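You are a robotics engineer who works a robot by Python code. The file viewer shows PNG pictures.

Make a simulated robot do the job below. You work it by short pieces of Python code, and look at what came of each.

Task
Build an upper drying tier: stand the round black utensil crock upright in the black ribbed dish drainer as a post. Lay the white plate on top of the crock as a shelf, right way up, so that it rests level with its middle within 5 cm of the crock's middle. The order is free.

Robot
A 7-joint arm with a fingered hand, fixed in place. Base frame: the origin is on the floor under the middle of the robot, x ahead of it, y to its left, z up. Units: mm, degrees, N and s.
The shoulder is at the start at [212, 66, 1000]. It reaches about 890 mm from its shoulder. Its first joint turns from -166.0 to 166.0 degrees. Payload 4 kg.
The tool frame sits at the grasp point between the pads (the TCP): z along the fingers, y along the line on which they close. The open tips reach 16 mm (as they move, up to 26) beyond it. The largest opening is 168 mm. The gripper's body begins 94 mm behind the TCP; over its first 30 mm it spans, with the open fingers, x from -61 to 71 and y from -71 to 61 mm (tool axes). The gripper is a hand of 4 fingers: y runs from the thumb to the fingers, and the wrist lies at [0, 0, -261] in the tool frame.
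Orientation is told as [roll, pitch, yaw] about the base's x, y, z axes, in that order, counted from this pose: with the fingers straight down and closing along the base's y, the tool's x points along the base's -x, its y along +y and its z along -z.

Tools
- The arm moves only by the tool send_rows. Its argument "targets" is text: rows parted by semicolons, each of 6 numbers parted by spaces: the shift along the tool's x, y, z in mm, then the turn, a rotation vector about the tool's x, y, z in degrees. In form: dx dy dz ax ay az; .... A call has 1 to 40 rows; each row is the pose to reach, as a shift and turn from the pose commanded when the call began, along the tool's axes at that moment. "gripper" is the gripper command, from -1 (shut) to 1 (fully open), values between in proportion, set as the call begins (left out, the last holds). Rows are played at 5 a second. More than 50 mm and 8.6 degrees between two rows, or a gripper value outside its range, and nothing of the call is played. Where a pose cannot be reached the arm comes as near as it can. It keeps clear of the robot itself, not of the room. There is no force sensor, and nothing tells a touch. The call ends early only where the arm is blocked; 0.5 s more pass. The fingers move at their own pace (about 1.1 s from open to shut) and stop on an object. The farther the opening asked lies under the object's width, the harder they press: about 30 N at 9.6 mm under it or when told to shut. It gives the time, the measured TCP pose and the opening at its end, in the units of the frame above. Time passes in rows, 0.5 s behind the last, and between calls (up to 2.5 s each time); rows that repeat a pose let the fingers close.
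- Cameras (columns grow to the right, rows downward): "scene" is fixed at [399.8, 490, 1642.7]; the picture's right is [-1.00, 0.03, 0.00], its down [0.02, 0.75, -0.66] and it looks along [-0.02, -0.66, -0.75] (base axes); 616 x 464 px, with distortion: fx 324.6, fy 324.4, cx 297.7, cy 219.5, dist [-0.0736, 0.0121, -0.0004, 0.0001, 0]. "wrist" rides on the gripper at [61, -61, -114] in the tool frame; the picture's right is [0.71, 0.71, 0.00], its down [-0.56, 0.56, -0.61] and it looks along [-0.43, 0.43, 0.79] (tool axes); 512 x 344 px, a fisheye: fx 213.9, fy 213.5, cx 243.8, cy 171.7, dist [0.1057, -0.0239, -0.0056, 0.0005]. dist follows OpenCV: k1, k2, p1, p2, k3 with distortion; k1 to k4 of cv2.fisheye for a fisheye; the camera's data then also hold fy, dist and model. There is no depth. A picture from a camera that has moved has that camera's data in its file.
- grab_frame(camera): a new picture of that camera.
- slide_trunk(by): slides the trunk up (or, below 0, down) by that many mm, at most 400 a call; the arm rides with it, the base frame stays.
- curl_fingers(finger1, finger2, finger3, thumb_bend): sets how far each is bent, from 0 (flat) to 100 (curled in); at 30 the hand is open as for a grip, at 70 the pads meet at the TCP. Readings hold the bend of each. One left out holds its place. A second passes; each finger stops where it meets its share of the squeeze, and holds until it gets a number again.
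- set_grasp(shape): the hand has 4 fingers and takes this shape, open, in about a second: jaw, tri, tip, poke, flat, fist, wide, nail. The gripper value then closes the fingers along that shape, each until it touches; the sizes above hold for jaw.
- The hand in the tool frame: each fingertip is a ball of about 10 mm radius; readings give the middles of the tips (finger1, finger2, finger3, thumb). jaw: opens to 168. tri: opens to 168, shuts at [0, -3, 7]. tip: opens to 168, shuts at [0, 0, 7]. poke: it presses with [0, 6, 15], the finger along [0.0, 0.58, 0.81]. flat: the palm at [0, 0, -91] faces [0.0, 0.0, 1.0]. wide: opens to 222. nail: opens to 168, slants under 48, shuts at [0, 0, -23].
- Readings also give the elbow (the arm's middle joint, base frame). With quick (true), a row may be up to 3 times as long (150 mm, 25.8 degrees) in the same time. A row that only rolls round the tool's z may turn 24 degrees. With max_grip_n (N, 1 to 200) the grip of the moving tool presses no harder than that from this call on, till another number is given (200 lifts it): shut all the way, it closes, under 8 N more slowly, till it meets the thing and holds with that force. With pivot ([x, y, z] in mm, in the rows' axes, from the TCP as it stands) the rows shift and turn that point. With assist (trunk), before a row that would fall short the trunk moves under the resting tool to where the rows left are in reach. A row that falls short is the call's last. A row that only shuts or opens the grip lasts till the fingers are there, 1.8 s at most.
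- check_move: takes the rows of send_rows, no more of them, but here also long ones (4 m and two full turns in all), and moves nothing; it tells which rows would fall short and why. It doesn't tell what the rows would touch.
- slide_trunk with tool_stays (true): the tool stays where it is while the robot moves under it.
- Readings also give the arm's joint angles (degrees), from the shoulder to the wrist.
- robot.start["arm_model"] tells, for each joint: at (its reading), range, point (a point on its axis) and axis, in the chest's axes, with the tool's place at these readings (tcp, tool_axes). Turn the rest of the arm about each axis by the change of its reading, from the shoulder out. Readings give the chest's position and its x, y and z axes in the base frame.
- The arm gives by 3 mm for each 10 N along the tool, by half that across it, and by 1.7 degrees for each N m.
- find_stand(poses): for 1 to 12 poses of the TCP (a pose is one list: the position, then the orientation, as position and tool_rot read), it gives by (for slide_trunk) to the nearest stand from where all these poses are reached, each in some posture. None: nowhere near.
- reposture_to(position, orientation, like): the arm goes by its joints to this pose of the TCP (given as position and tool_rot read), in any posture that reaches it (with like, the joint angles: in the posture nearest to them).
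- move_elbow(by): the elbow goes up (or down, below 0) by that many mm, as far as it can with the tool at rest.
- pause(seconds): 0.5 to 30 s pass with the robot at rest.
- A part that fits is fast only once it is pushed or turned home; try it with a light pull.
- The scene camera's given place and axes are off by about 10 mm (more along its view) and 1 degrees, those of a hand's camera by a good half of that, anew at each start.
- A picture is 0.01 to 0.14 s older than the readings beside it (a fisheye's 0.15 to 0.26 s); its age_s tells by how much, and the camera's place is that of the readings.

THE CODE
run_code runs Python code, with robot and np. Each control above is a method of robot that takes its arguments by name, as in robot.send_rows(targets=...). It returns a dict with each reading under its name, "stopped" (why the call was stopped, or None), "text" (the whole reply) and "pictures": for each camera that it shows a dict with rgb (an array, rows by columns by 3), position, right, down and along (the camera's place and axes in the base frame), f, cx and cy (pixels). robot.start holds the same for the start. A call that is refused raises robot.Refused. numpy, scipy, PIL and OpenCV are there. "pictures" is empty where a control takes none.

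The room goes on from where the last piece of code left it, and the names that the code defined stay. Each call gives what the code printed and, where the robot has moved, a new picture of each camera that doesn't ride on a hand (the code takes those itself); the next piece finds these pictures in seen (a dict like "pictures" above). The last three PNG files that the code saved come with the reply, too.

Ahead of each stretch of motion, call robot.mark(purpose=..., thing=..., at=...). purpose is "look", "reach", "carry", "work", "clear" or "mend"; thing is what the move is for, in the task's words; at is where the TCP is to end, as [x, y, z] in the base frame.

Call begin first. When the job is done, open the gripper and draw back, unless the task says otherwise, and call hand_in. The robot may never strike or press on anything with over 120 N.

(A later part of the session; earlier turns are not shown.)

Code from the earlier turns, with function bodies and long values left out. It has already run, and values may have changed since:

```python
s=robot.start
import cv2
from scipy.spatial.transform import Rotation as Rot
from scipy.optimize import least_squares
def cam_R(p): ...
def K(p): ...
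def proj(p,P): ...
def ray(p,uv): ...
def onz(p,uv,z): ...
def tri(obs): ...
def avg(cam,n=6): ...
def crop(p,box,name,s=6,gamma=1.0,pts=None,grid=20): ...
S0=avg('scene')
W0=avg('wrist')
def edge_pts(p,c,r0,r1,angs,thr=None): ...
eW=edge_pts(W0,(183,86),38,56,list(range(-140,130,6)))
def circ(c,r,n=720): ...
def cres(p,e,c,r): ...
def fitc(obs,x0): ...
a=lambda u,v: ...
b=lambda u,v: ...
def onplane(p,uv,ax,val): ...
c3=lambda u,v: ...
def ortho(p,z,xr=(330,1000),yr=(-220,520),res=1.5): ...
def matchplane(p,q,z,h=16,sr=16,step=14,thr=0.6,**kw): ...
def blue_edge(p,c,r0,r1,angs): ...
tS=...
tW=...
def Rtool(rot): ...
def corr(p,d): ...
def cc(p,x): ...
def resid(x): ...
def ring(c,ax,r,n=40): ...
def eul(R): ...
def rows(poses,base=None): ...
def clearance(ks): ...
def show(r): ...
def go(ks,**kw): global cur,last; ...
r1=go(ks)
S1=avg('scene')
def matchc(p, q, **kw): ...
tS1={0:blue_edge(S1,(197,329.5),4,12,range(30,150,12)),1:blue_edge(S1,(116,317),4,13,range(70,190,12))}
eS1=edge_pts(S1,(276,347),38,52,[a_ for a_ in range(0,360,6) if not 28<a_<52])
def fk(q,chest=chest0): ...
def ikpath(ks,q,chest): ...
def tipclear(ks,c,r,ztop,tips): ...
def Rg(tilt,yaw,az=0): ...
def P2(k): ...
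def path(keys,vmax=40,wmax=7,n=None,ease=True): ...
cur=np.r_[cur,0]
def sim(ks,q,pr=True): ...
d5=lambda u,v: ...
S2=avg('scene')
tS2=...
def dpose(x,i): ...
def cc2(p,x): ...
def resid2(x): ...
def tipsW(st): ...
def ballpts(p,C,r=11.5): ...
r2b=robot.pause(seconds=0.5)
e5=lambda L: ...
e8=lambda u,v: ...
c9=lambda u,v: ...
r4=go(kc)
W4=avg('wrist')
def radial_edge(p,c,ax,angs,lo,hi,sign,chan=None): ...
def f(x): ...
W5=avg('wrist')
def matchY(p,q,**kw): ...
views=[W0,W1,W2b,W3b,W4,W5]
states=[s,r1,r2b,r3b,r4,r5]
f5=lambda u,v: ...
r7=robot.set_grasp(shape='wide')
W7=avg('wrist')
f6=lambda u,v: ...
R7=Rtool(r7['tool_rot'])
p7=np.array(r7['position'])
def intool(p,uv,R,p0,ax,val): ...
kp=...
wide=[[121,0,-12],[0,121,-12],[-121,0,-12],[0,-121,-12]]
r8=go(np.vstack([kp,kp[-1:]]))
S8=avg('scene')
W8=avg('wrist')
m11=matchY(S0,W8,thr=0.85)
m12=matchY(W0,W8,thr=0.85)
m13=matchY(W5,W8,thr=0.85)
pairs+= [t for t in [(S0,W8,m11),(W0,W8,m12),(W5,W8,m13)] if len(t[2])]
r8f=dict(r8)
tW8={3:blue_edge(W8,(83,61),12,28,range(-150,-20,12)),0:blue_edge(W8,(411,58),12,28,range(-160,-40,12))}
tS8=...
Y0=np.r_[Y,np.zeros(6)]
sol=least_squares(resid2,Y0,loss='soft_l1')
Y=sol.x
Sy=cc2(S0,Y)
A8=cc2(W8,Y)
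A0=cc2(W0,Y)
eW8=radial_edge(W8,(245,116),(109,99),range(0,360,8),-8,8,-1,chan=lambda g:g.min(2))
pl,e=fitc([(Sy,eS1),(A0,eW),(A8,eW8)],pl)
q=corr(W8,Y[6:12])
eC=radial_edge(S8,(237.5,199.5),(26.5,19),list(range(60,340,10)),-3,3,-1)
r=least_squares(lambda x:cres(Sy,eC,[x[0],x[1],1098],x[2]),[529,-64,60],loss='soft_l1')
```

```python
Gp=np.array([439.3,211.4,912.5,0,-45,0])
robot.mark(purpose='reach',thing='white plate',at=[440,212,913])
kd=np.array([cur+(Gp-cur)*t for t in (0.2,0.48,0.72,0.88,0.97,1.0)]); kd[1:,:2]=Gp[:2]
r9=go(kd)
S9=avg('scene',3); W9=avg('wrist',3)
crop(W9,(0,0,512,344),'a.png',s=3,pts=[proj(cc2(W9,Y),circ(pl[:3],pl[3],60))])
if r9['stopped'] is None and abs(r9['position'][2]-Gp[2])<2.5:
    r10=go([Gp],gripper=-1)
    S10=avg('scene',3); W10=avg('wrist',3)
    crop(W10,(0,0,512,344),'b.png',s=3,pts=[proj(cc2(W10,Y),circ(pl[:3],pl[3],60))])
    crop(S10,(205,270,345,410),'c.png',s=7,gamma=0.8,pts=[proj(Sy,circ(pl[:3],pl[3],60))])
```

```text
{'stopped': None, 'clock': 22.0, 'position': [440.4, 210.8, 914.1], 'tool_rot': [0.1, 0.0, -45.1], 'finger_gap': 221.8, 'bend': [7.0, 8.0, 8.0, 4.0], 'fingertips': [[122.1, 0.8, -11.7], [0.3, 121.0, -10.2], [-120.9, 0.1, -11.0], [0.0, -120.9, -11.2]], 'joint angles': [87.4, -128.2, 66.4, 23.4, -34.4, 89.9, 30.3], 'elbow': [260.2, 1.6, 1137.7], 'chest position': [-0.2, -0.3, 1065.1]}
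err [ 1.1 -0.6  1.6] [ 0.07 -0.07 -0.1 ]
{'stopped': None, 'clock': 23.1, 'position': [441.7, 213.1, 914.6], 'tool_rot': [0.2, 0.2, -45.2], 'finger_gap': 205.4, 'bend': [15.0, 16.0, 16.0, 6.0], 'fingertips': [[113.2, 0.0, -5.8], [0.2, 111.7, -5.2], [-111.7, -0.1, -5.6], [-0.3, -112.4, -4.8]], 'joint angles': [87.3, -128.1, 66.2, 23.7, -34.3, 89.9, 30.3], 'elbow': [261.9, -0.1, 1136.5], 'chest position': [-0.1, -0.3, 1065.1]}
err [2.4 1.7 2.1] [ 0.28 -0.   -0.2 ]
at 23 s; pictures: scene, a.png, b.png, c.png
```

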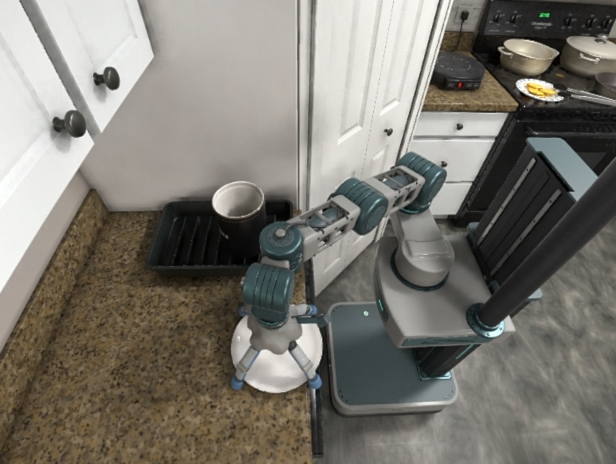

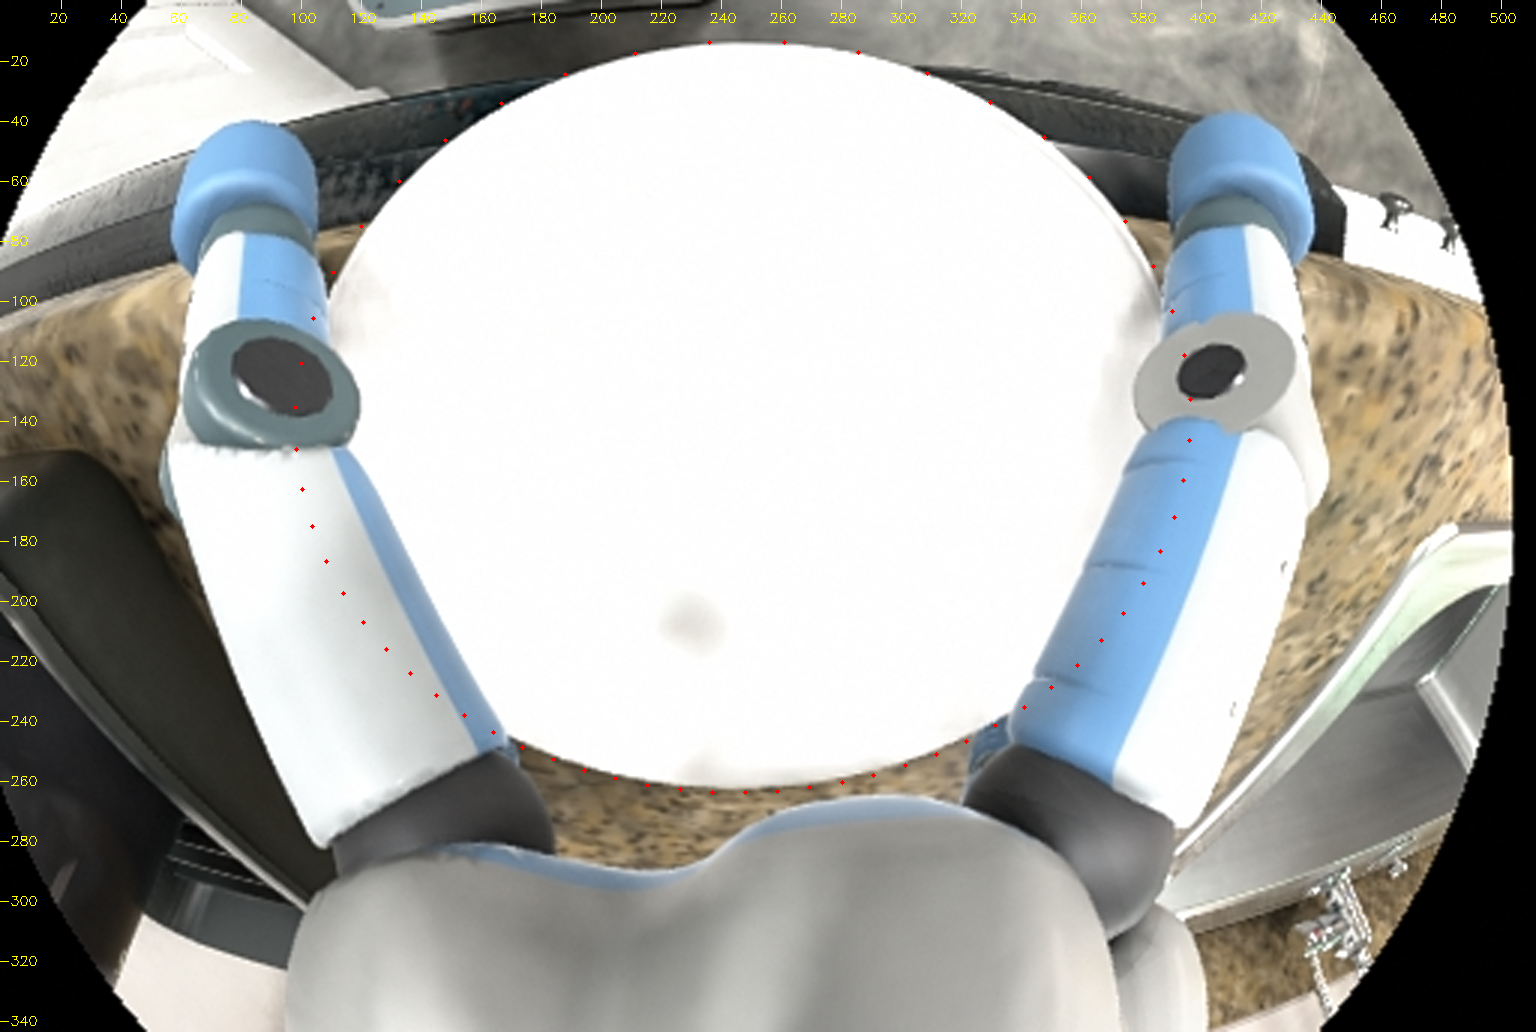

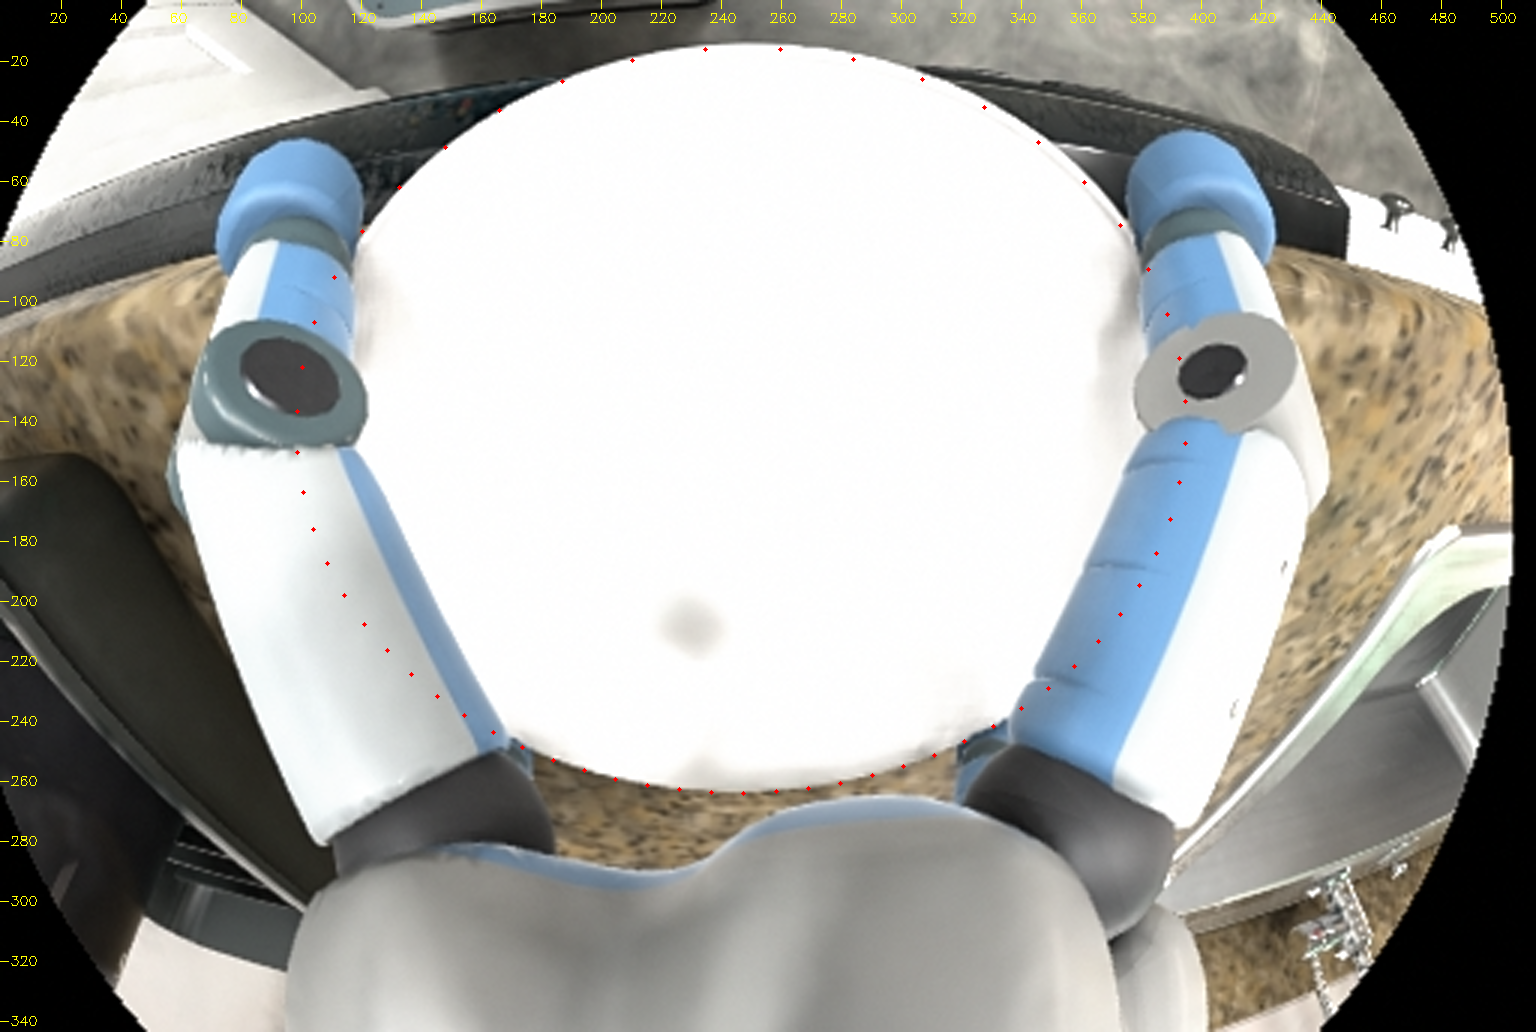

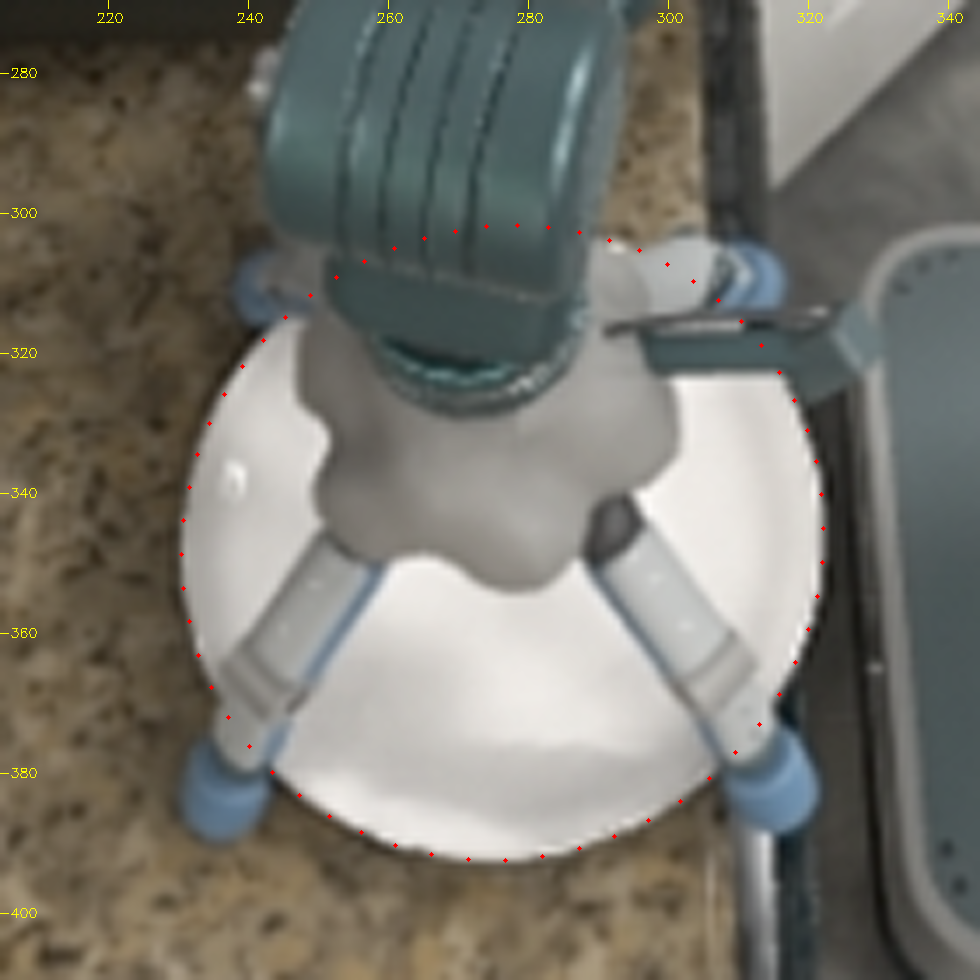

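```python
r11=robot.pause(seconds=1.0); show(r11)
S11=avg('scene',3); W11=avg('wrist',3)
crop(W11,(0,0,512,344),'b.png',s=3,pts=[proj(cc2(W11,Y),circ(pl[:3],pl[3],60))])
```

```text
{'stopped': None, 'clock': 24.1, 'position': [441.7, 213.0, 914.7], 'tool_rot': [0.2, 0.1, -45.2], 'finger_gap': 204.8, 'bend': [16.0, 16.0, 16.0, 6.0], 'fingertips': [[111.8, 0.0, -5.3], [0.2, 111.7, -5.2], [-111.7, -0.1, -5.6], [-0.3, -112.4, -4.8]], 'joint angles': [87.3, -128.1, 66.2, 23.7, -34.3, 89.9, 30.3], 'elbow': [261.4, 1.6, 1136.7], 'chest position': [-0.1, -0.3, 1065.1]}
at 24 s; pictures: scene, b.png
```

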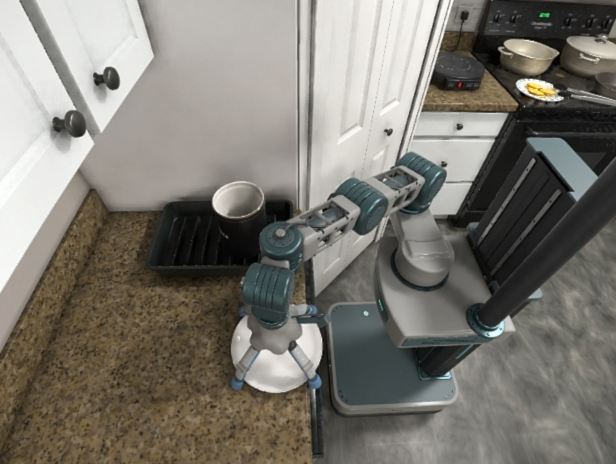

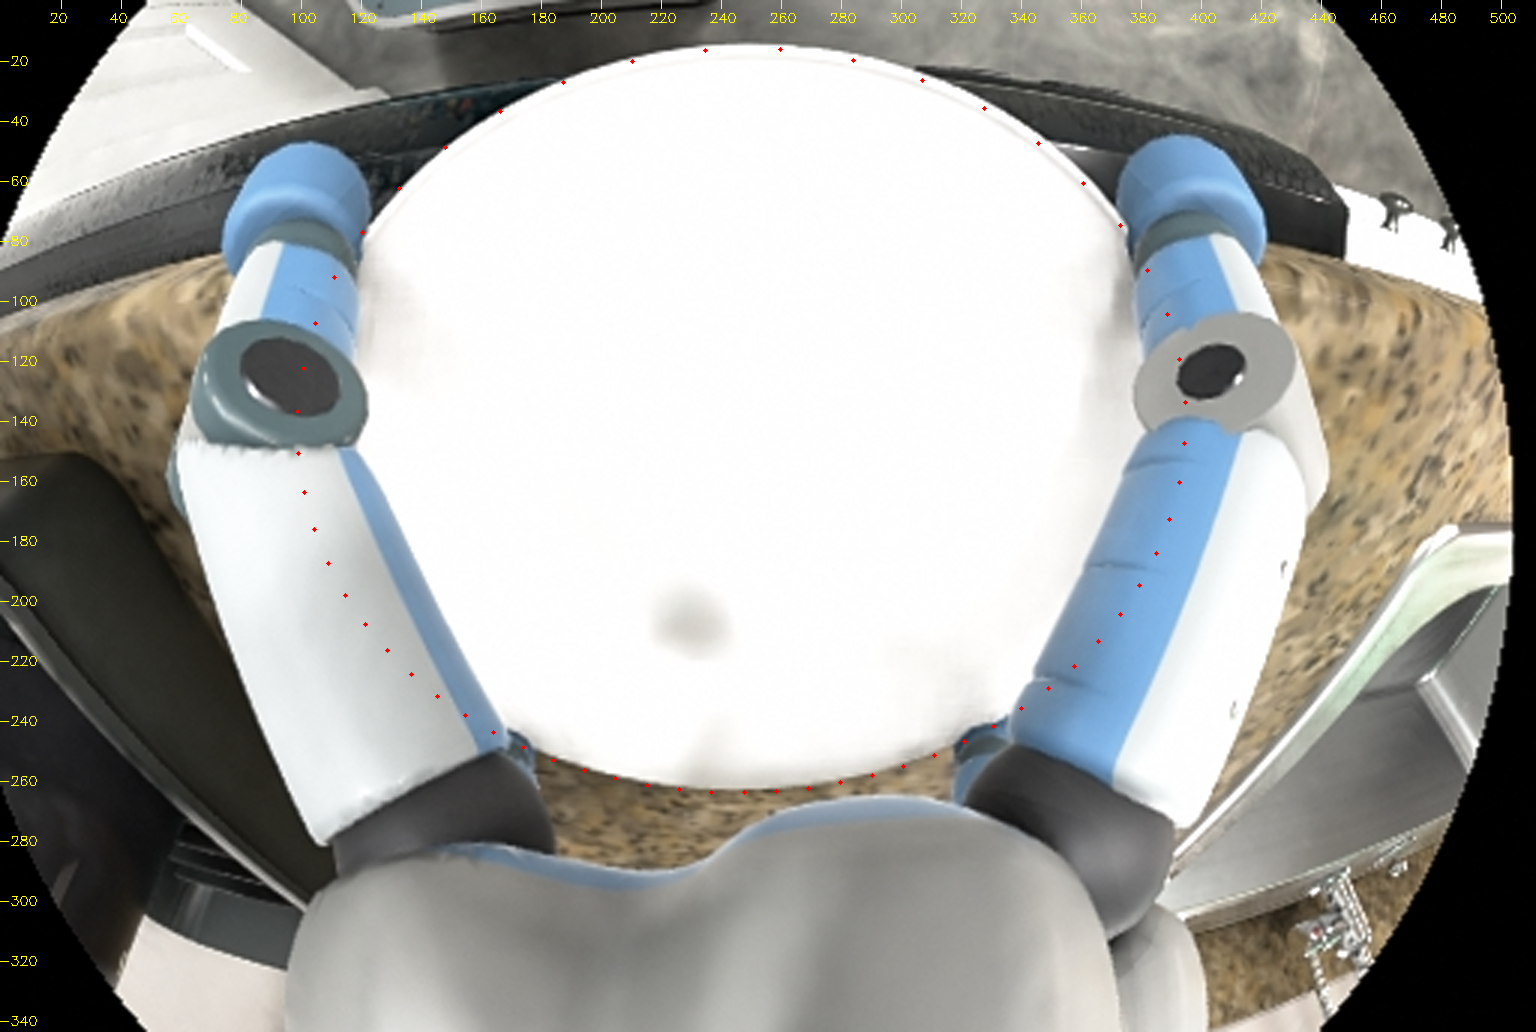

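```python
robot.mark(purpose='carry',thing='white plate',at=[528,-65,1105])
r12=go(np.array([cur+[0,0,z,0,0,0] for z in (2,6,11,15)]))
S12=avg('scene',3); W12=avg('wrist',3)
def plate_in_hand(W):
    q=corr(W,Y[6:12]); e=radial_edge(W,(247,138),(150,124.5),list(range(-140,-38,6))+list(range(66,116,5)),-14,14,-1,chan=lambda g:g.min(2))
    def f(x):
        n=np.array([np.tan(np.radians(x[3])),np.tan(np.radians(x[4])),1.]); d=ray(q,e); t=((x[:3]-q['position'])@n)/(d@n); P=q['position']+d*t[:,None]
        return np.r_[np.linalg.norm(P-x[:3],axis=1)-pl[3],x[3:]*0.1]
    r=least_squares(f,np.r_[W['position']+[86,0,-100],0,0],loss='soft_l1',f_scale=0.5); return np.r_[r.x[:3]-W['position'],r.x[3:]].round(2),e
a11,e11=plate_in_hand(W11); a12,e12=plate_in_hand(W12); print(a11,a12)
crop(W12,(0,0,512,344),'b.png',s=3,pts=[e11,e12])
```

```text
{'stopped': None, 'clock': 25.4, 'position': [439.9, 211.1, 928.4], 'tool_rot': [0.2, 0.2, -45.2], 'finger_gap': 200.2, 'bend': [20.0, 19.0, 20.0, 32.0], 'fingertips': [[107.2, 0.0, -3.2], [0.5, 107.1, -2.5], [-107.0, -0.3, -3.1], [-0.7, -106.8, -1.7]], 'joint angles': [85.7, -126.9, 63.1, 26.8, -33.7, 89.8, 30.1], 'elbow': [257.7, -0.1, 1152.8], 'chest position': [-0.0, -0.3, 1065.1]}
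err [ 0.6 -0.3  0.9] [ 0.28 -0.   -0.2 ]
[  85.74    1.42 -102.16   -0.36    0.18] [  86.48    1.65 -113.85    0.87    0.54]
at 25 s; pictures: scene, b.png
```

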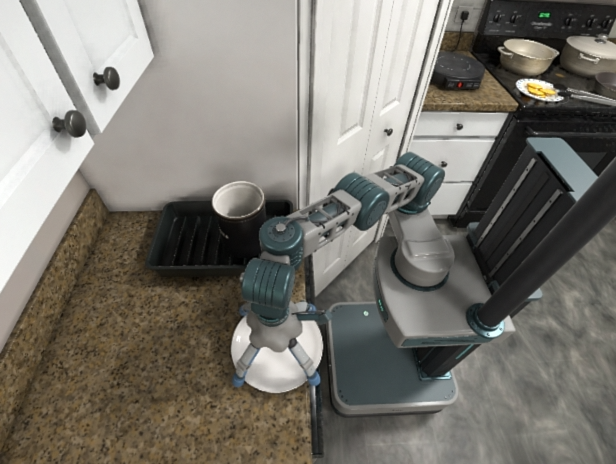

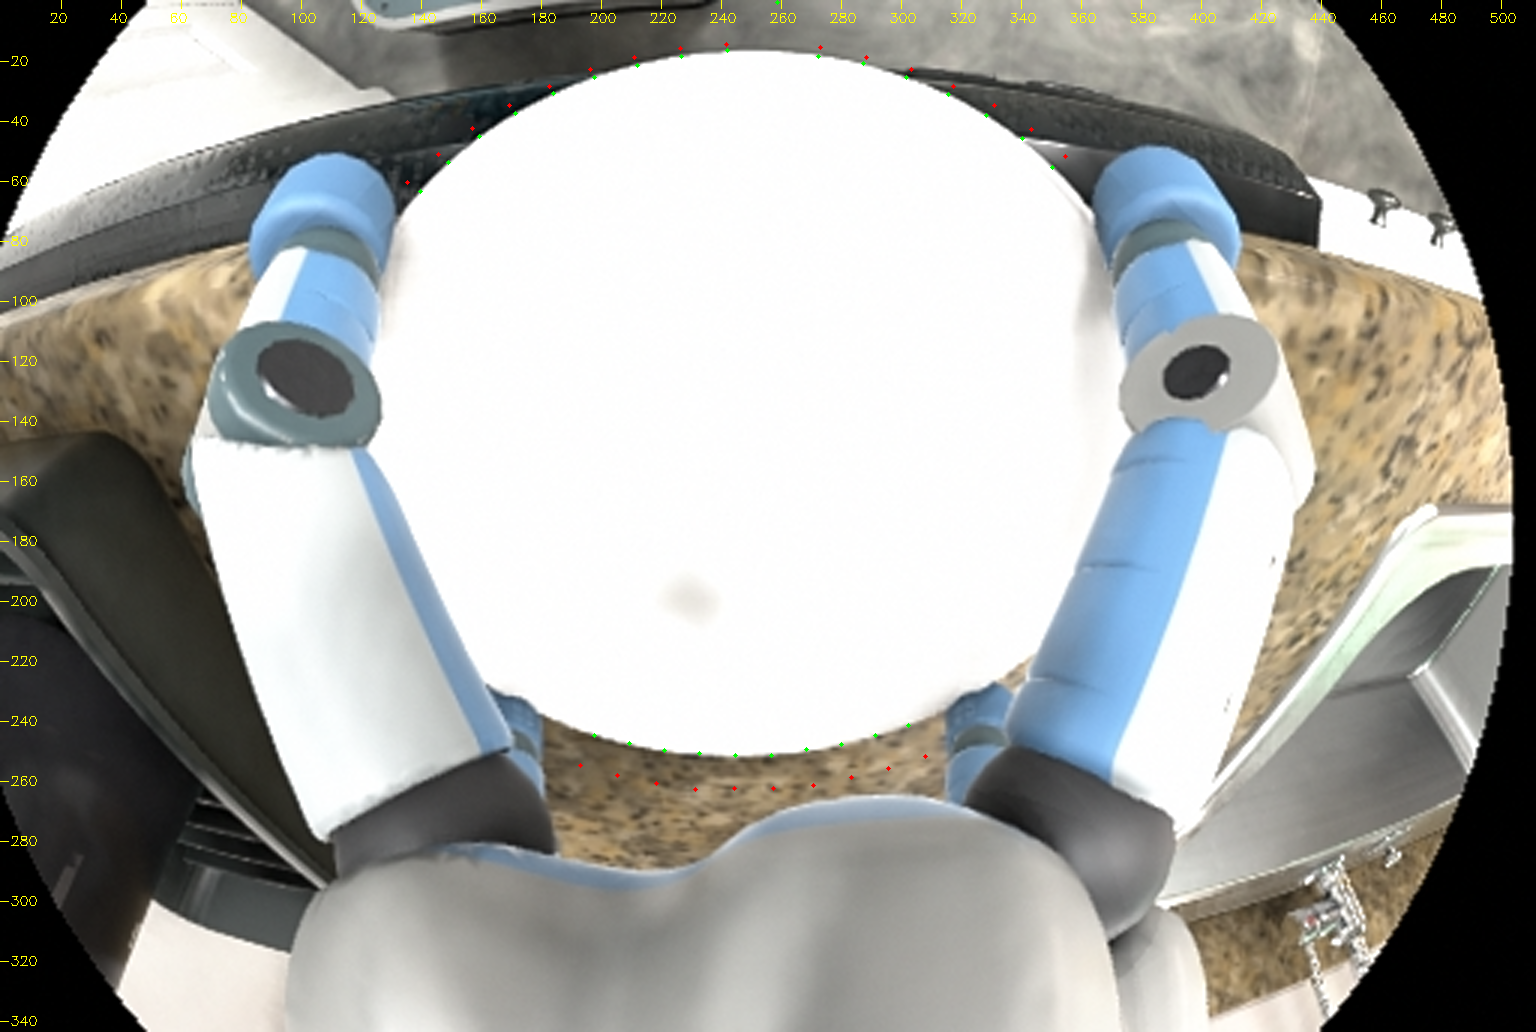

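```python
r13=robot.pause(seconds=0.5); show(r13)
S13=avg('scene',6); W13=avg('wrist',4)
a13,e13=plate_in_hand(W13); print(a11,a12,a13, W11['position'],W12['position'],W13['position'])
angs=list(range(62,112,5))+list(range(150,205,5))+list(range(-12,22,5))
for nm,S in (('S1',S1),('S11',S11),('S12',S12),('S13',S13)):
    e=radial_edge(S,(276,347),(46,45.5),angs,-4,4,-1,chan=lambda g:g.min(2))
    r=least_squares(lambda x:cres(Sy,e,x[:3],pl[3]),pl[:3],loss='soft_l1',f_scale=0.3); print(nm,r.x.round(2), e[:10,1].mean().round(2), e[10:21,0].mean().round(2), e[21:,0].mean().round(2))
crop(S13,(205,270,345,410),'c.png',s=7,gamma=0.8,pts=[proj(Sy,circ(pl[:3],pl[3],60))])
crop(W13,(0,0,512,344),'b.png',s=3,pts=[e11,e12])
```

```text
{'stopped': None, 'clock': 25.9, 'position': [440.0, 211.1, 928.5], 'tool_rot': [0.3, 0.1, -45.2], 'finger_gap': 200.0, 'bend': [20.0, 20.0, 20.0, 32.0], 'fingertips': [[107.2, 0.0, -3.2], [0.5, 107.1, -2.5], [-107.2, -0.2, -2.2], [-0.7, -106.8, -1.7]], 'joint angles': [85.8, -127.0, 63.1, 26.7, -33.7, 89.9, 30.1], 'elbow': [258.4, -2.5, 1155.5], 'chest position': [-0.0, -0.3, 1065.1]}
[  85.74    1.42 -102.16   -0.36    0.18] [  86.48    1.65 -113.85    0.87    0.54] [  85.97    1.67 -115.26   -0.      0.61] [ 353.9  212.4 1028.4] [ 353.3  210.8 1042. ] [ 353.3  210.7 1042. ]
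S1 [440.63 212.23 927.42] 390.59 232.3 321.23
S11 [440.68 212.39 927.79] 390.62 232.2 321.23
S12 [440.18 212.41 928.24] 390.62 232.42 321.5
S13 [440.18 212.41 928.24] 390.62 232.43 321.5
at 26 s; pictures: scene, c.png, b.png
```

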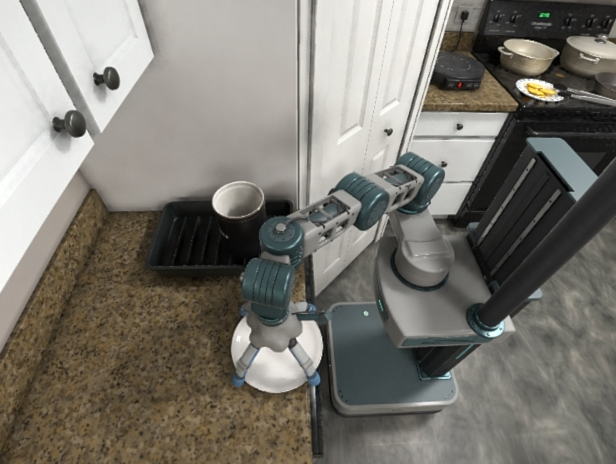

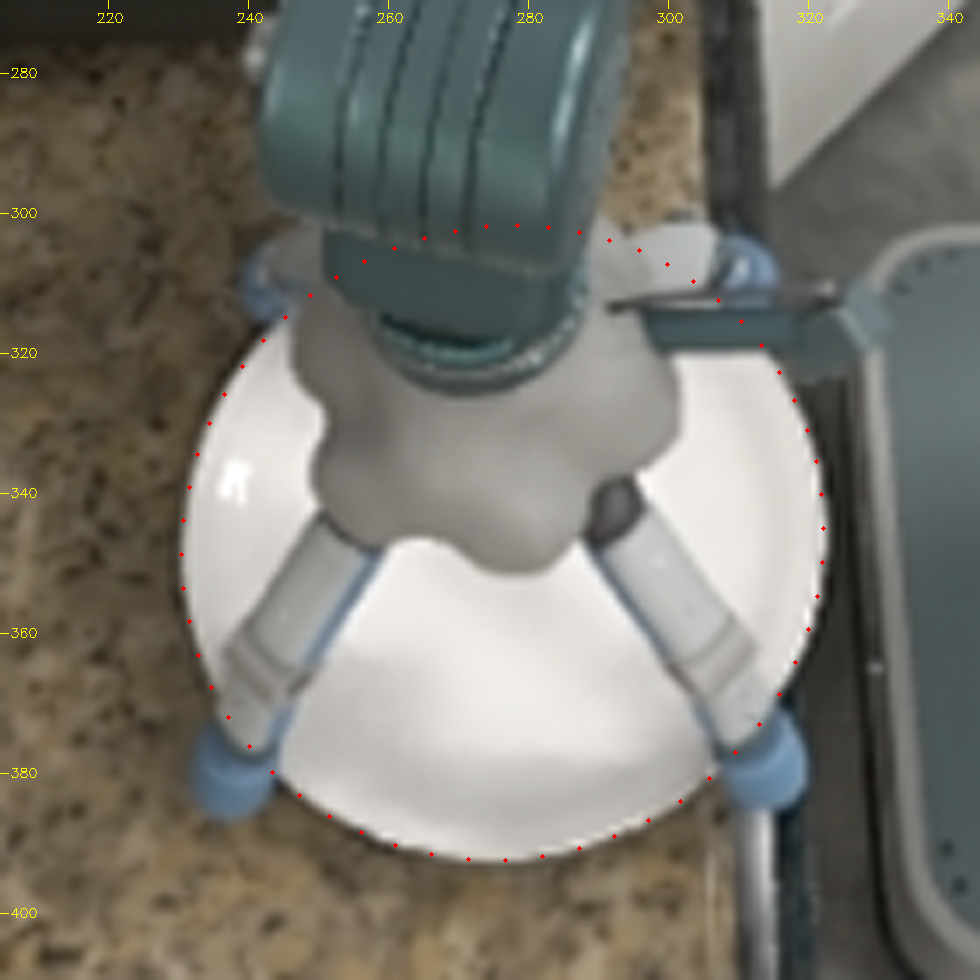

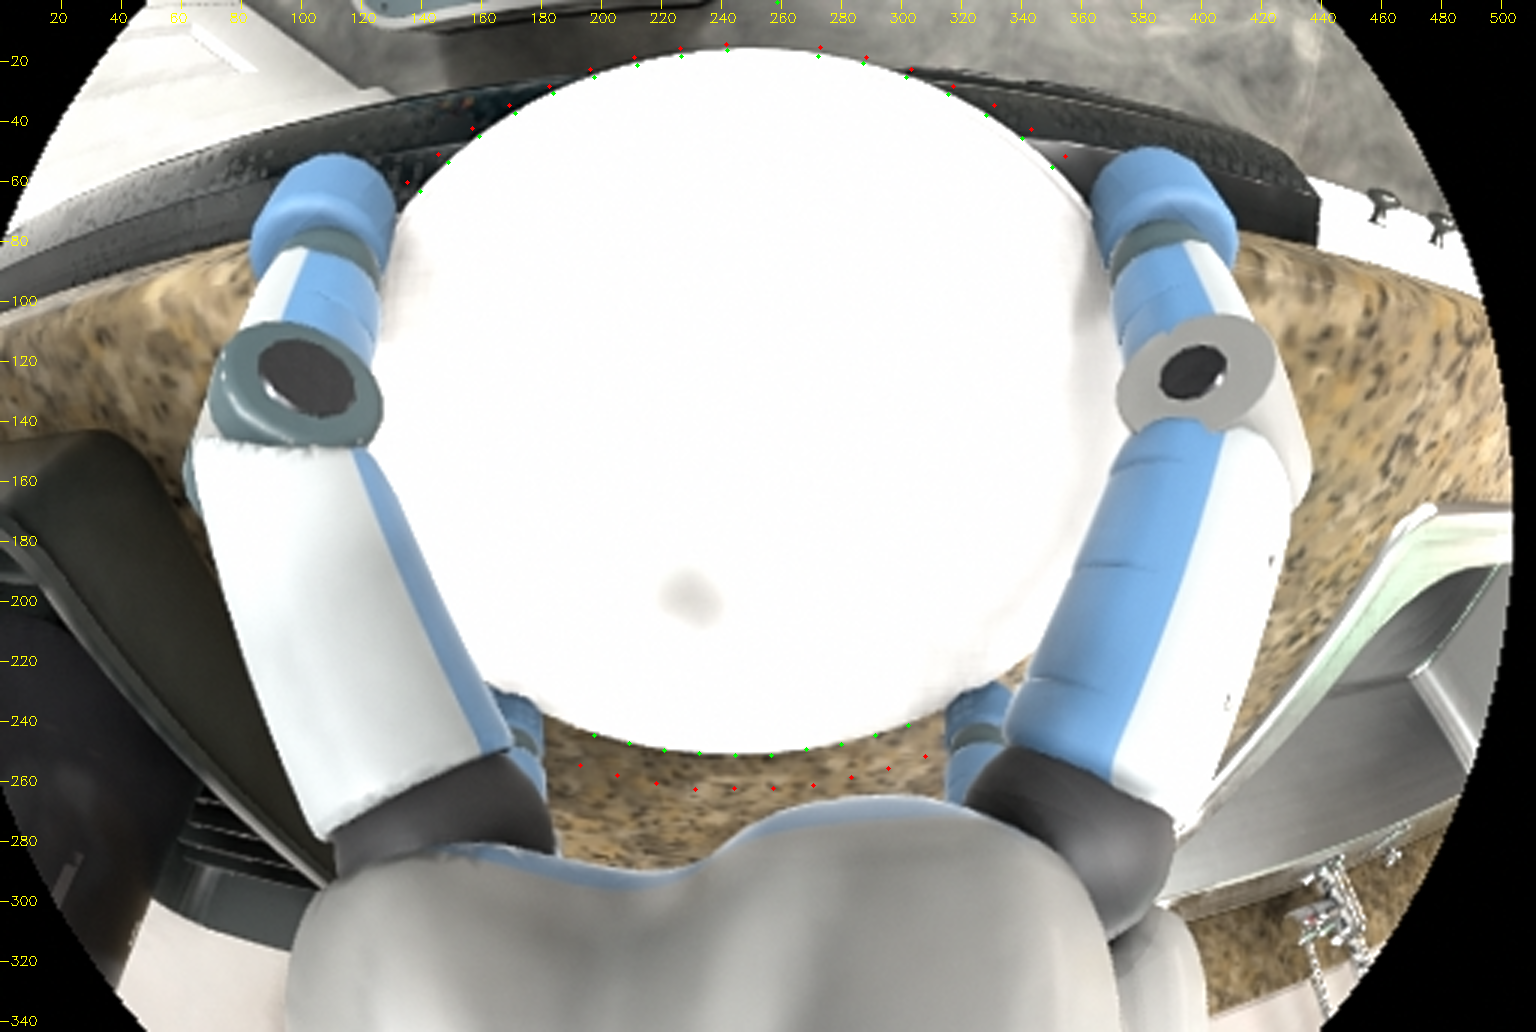

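```python
robot.mark(purpose='mend',thing='white plate',at=[440,212,928])
r14=robot.curl_fingers(finger1=30,finger2=30,finger3=30,thumb_bend=34); show(r14); print(r14['text'])
S14=avg('scene',4); W14=avg('wrist',4)
a14,e14=plate_in_hand(W14); print(a13,a14)
def capshift(Wa,Wb):
    o=[]
    for (u,v) in ((110,66),(386,64),(101,126),(398,124)):
        A_=cv2.cvtColor(Wa['rgb'],cv2.COLOR_RGB2GRAY).astype(np.float32); B_=cv2.cvtColor(Wb['rgb'],cv2.COLOR_RGB2GRAY).astype(np.float32)
        if v<100: v+=12
        r=cv2.matchTemplate(B_[v-22:v+23,u-26:u+27],A_[v-12:v+13,u-14:u+15],cv2.TM_CCOEFF_NORMED); k=np.unravel_index(np.argmax(r),r.shape)
        sub=lambda m,c,n:0.5*(m-n)/(m-2*c+n)
        try: o.append((round(float(k[1]-12+sub(r[k[0],k[1]-1],r[k],r[k[0],k[1]+1])),2),round(float(k[0]-10+sub(r[k[0]-1,k[1]],r[k],r[k[0]+1,k[1]])),2)))
        except Exception: o.append(k)
    return o
print(capshift(W12,W13),capshift(W13,W14))
crop(W14,(0,0,512,344),'b.png',s=3,pts=[e11,e13])
```

```text
{'stopped': None, 'clock': 27.2, 'position': [439.7, 211.2, 928.9], 'tool_rot': [0.1, 0.0, -45.1], 'finger_gap': 127.5, 'bend': [23.0, 24.0, 24.0, 32.0], 'fingertips': [[101.8, -0.1, 3.3], [0.6, 101.8, 3.1], [-101.7, -0.2, 3.4], [-0.2, -99.0, 2.2]], 'joint angles': [85.5, -126.7, 62.8, 27.2, -33.6, 89.8, 30.0], 'elbow': [259.3, -0.5, 1151.9], 'chest position': [-0.1, -0.3, 1065.0]}
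clock: 27.2
position: [439.7, 211.2, 928.9]
tool_rot: [0.1, 0.0, -45.1]
finger_gap: 127.5
shape: fingers
bend: [23.0, 24.0, 24.0, 32.0]
fingertips: [[101.8, -0.1, 3.3], [0.6, 101.8, 3.1], [-101.7, -0.2, 3.4], [-0.2, -99.0, 2.2]]
joint angles: [85.5, -126.7, 62.8, 27.2, -33.6, 89.8, 30.0]
elbow: [259.3, -0.5, 1151.9]
trunk travel left (down, up): [-550.0, 40.0]
chest position: [-0.1, -0.3, 1065.0]
chest axes: [[1.0, 0.0001, 0.0002], [-0.0001, 1.0, 0.0], [-0.0002, 0.0, 1.0]]
[  85.97    1.67 -115.26   -0.      0.61] [  86.37   -3.63 -100.19    2.23  -11.06]
[(0.18, 0.04), (-0.67, 0.31), (0.27, -0.19), (-1.03, 0.07)] [(np.int64(20), np.int64(13)), (-11.53, 3.43), (np.int64(11), np.int64(24)), (-11.57, 0.87)]
at 27 s; pictures: scene, b.png
```

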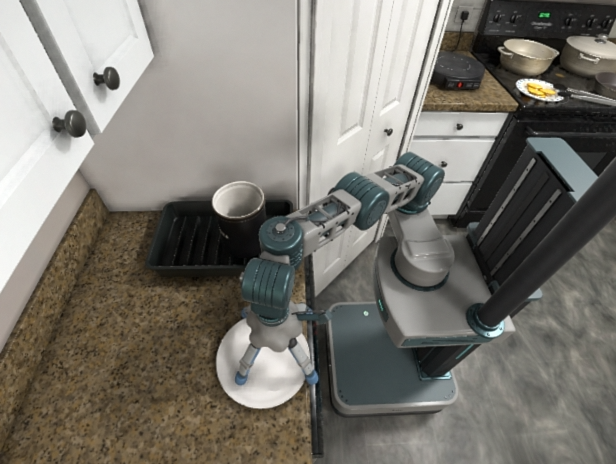

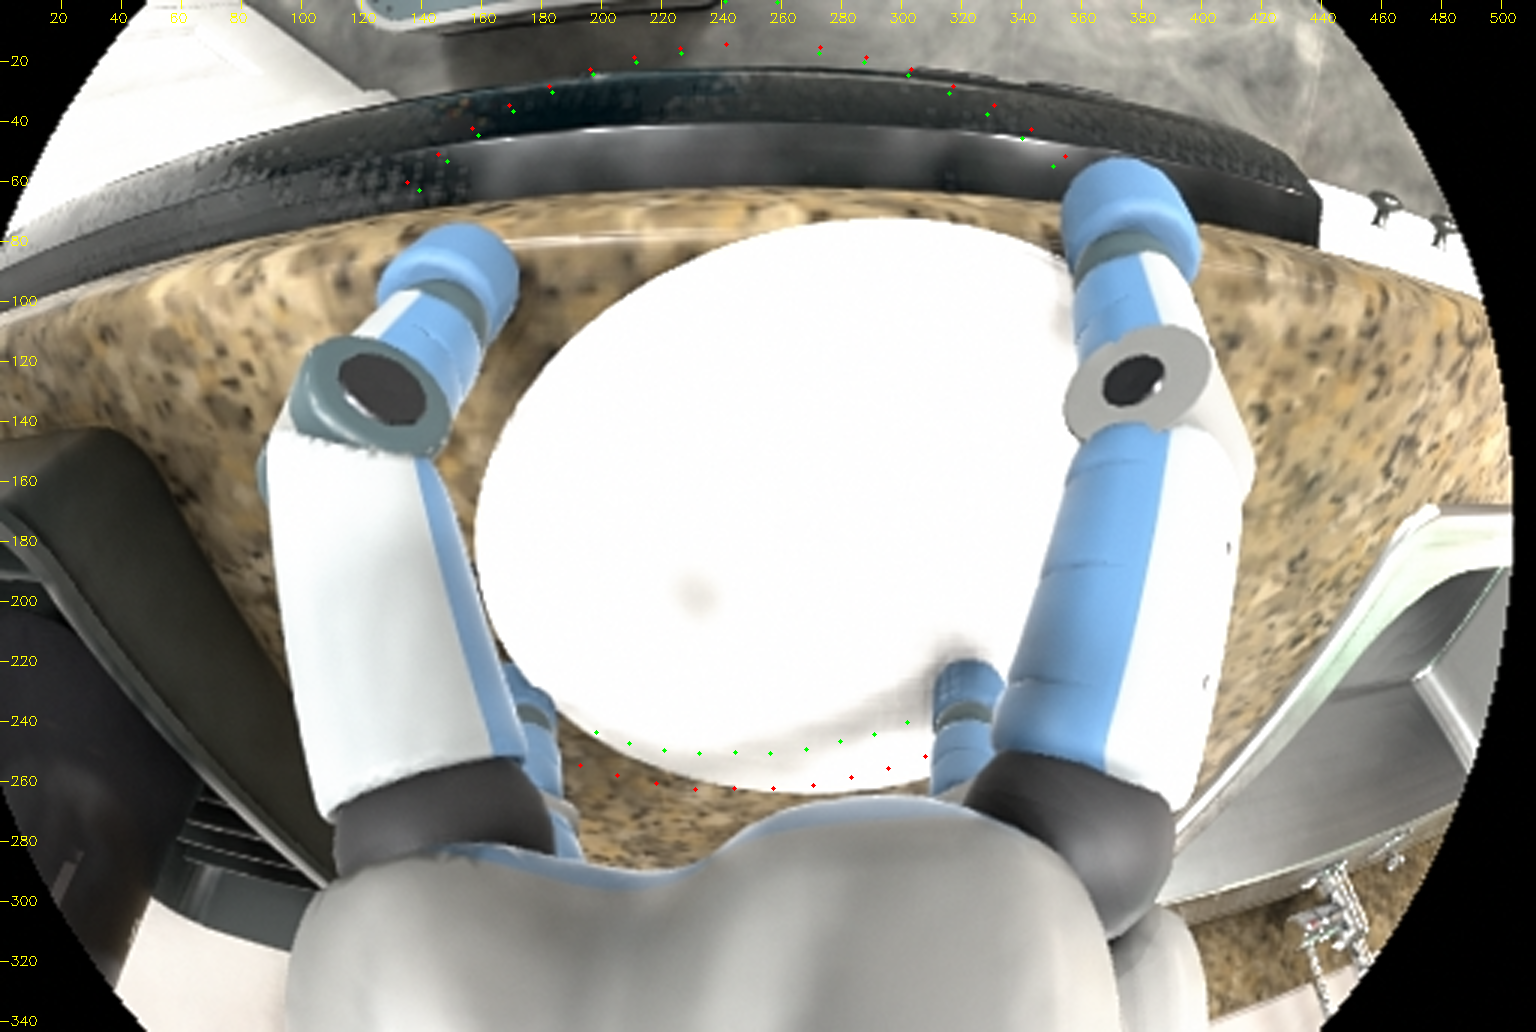

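```python
print(robot.check_move(targets='0 0 0 0 0 0')['text'])
S14b=avg('scene',4); W14b=avg('wrist',4)
crop(S14b,(195,270,345,420),'a.png',s=7,gamma=0.8,pts=[proj(Sy,circ(pl[:3],pl[3],60))])
crop(W14b,(0,0,512,344),'b.png',s=3)
```

```text
every row is in reach
fingertips at the last pose, as now bent (base frame): [[368.0, 284.0, 925.0], [512.0, 284.0, 925.0], [512.0, 139.0, 925.0], [370.0, 142.0, 926.0]]
at 27 s; pictures: scene, a.png, b.png
```

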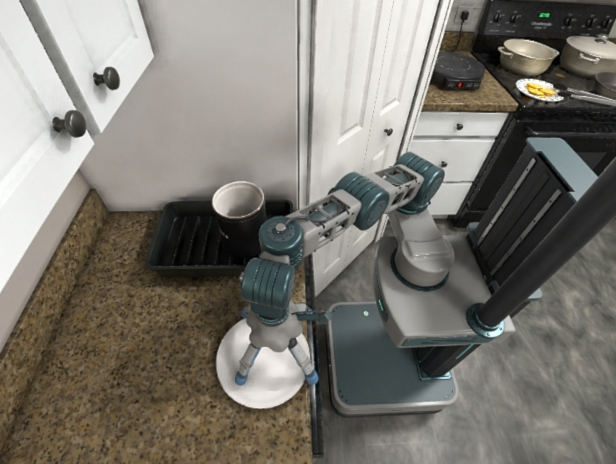

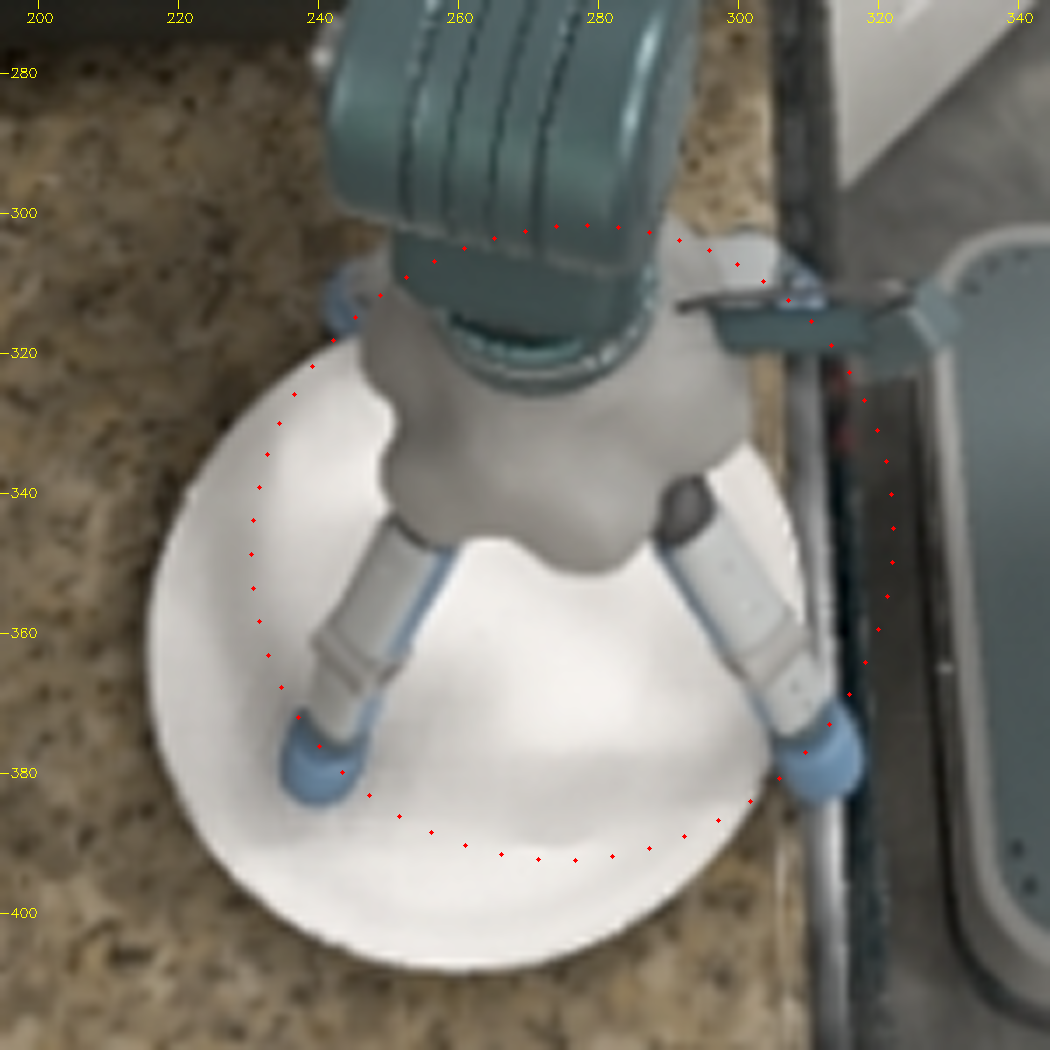

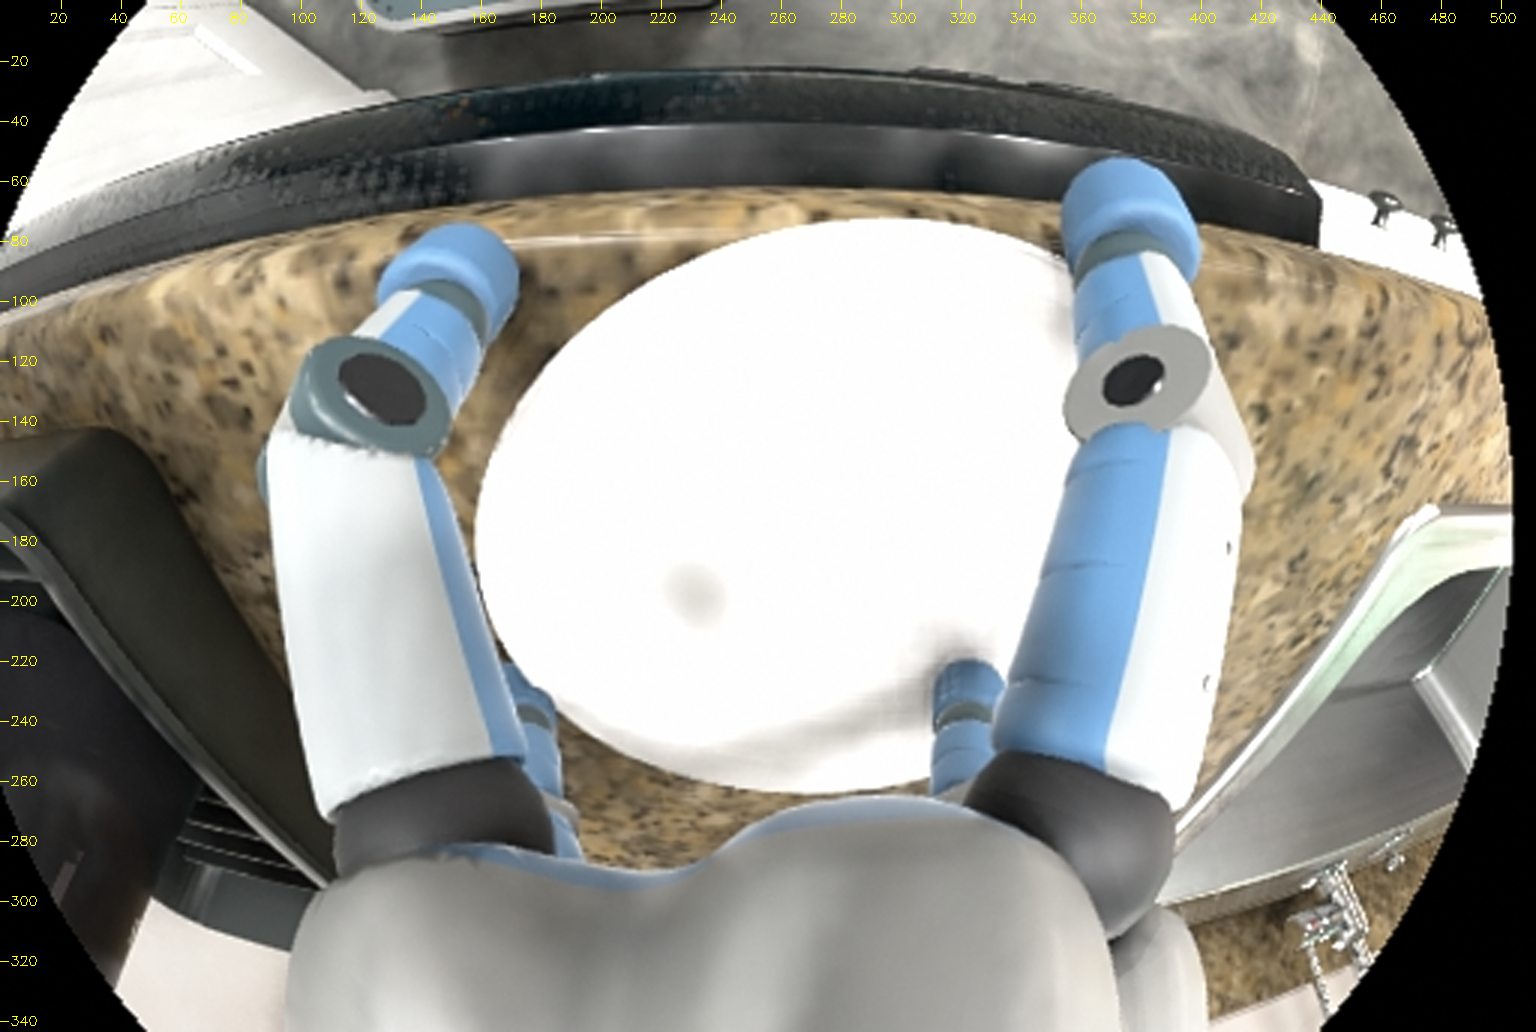

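```python
def campose_from_counter(W,ref):
    # pose of W (translation only + small rotation) from counter texture against corrected view ref
    q=corr(W,Y[6:12])
    m=matchplane(ref,q,Y[12],thr=0.85,h=12,sr=6,step=8,xr=(360,760),yr=(40,480),res=1.0)
    P=onz(ref,m[:,:2],Y[12])
    def f(d):
        qq=dict(q); qq['position']=q['position']+d[:3]; Rr=Rot.from_rotvec(np.radians(d[3:])).as_matrix()
        for k in ('right','down','along'): qq[k]=Rr@q[k]
        return np.r_[(proj(qq,P)-m[:,2:4]).ravel(),d[3:]*3]
    r=least_squares(f,np.zeros(6),loss='soft_l1',f_scale=0.2); return len(m),(W['position']+r.x[:3]).round(2),r.x[3:].round(2),np.median(np.abs(r.fun)).round(2)
ref=corr(W13,Y[6:12])
for nm,W,cz in (('W8',W8,975),('W9',W9,912.5),('W10',W10,912.5),('W11',W11,912.5),('W12',W12,927.5),('W13',W13,927.5),('W14',W14b,927.5)):
    o=campose_from_counter(W,ref); print(nm,o,round(o[1][2]-114-cz,2))
e=radial_edge(S14b,(261.5,362),(46,46),list(range(35,236,6))+[-35,-28,-20,-12],-5,5,-1,chan=lambda g:g.min(2))
r=least_squares(lambda x:cres(Sy,e,x[:3],pl[3]),[473,245,927],loss='soft_l1',f_scale=0.3); print(r.x)
crop(W11,(60,30,160,130),'a.png',s=10); crop(W13,(60,30,160,130),'b.png',s=10)
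```

```text
W8 (133, array([ 354.32,  212.62, 1091.01]), array([ 0.13,  0.05, -0.05]), np.float64(0.04)) 2.01
W9 (147, array([ 354.27,  211.02, 1029.02]), array([-0.04,  0.14, -0.07]), np.float64(0.04)) 2.52
W10 (142, array([ 354.03,  210.69, 1027.79]), array([ 0.03,  0.06, -0.03]), np.float64(0.04)) 1.29
W11 (148, array([ 353.89,  210.68, 1028.47]), array([ 0.06,  0.01, -0.02]), np.float64(0.03)) 1.97
W12 (240, array([ 353.07,  210.58, 1041.48]), array([ 0.04, -0.05, -0.  ]), np.float64(0.04)) -0.02
W13 (241, array([ 353.3 ,  210.72, 1042.01]), array([ 0.,  0., -0.]), np.float64(0.01)) 0.51
W14 (170, array([ 354.06,  210.97, 1042.65]), array([-0.23,  0.18, -0.03]), np.float64(0.04)) 1.15
[469.18434053 241.0358824  927.79791033]
at 27 s; pictures: a.png, b.png
```

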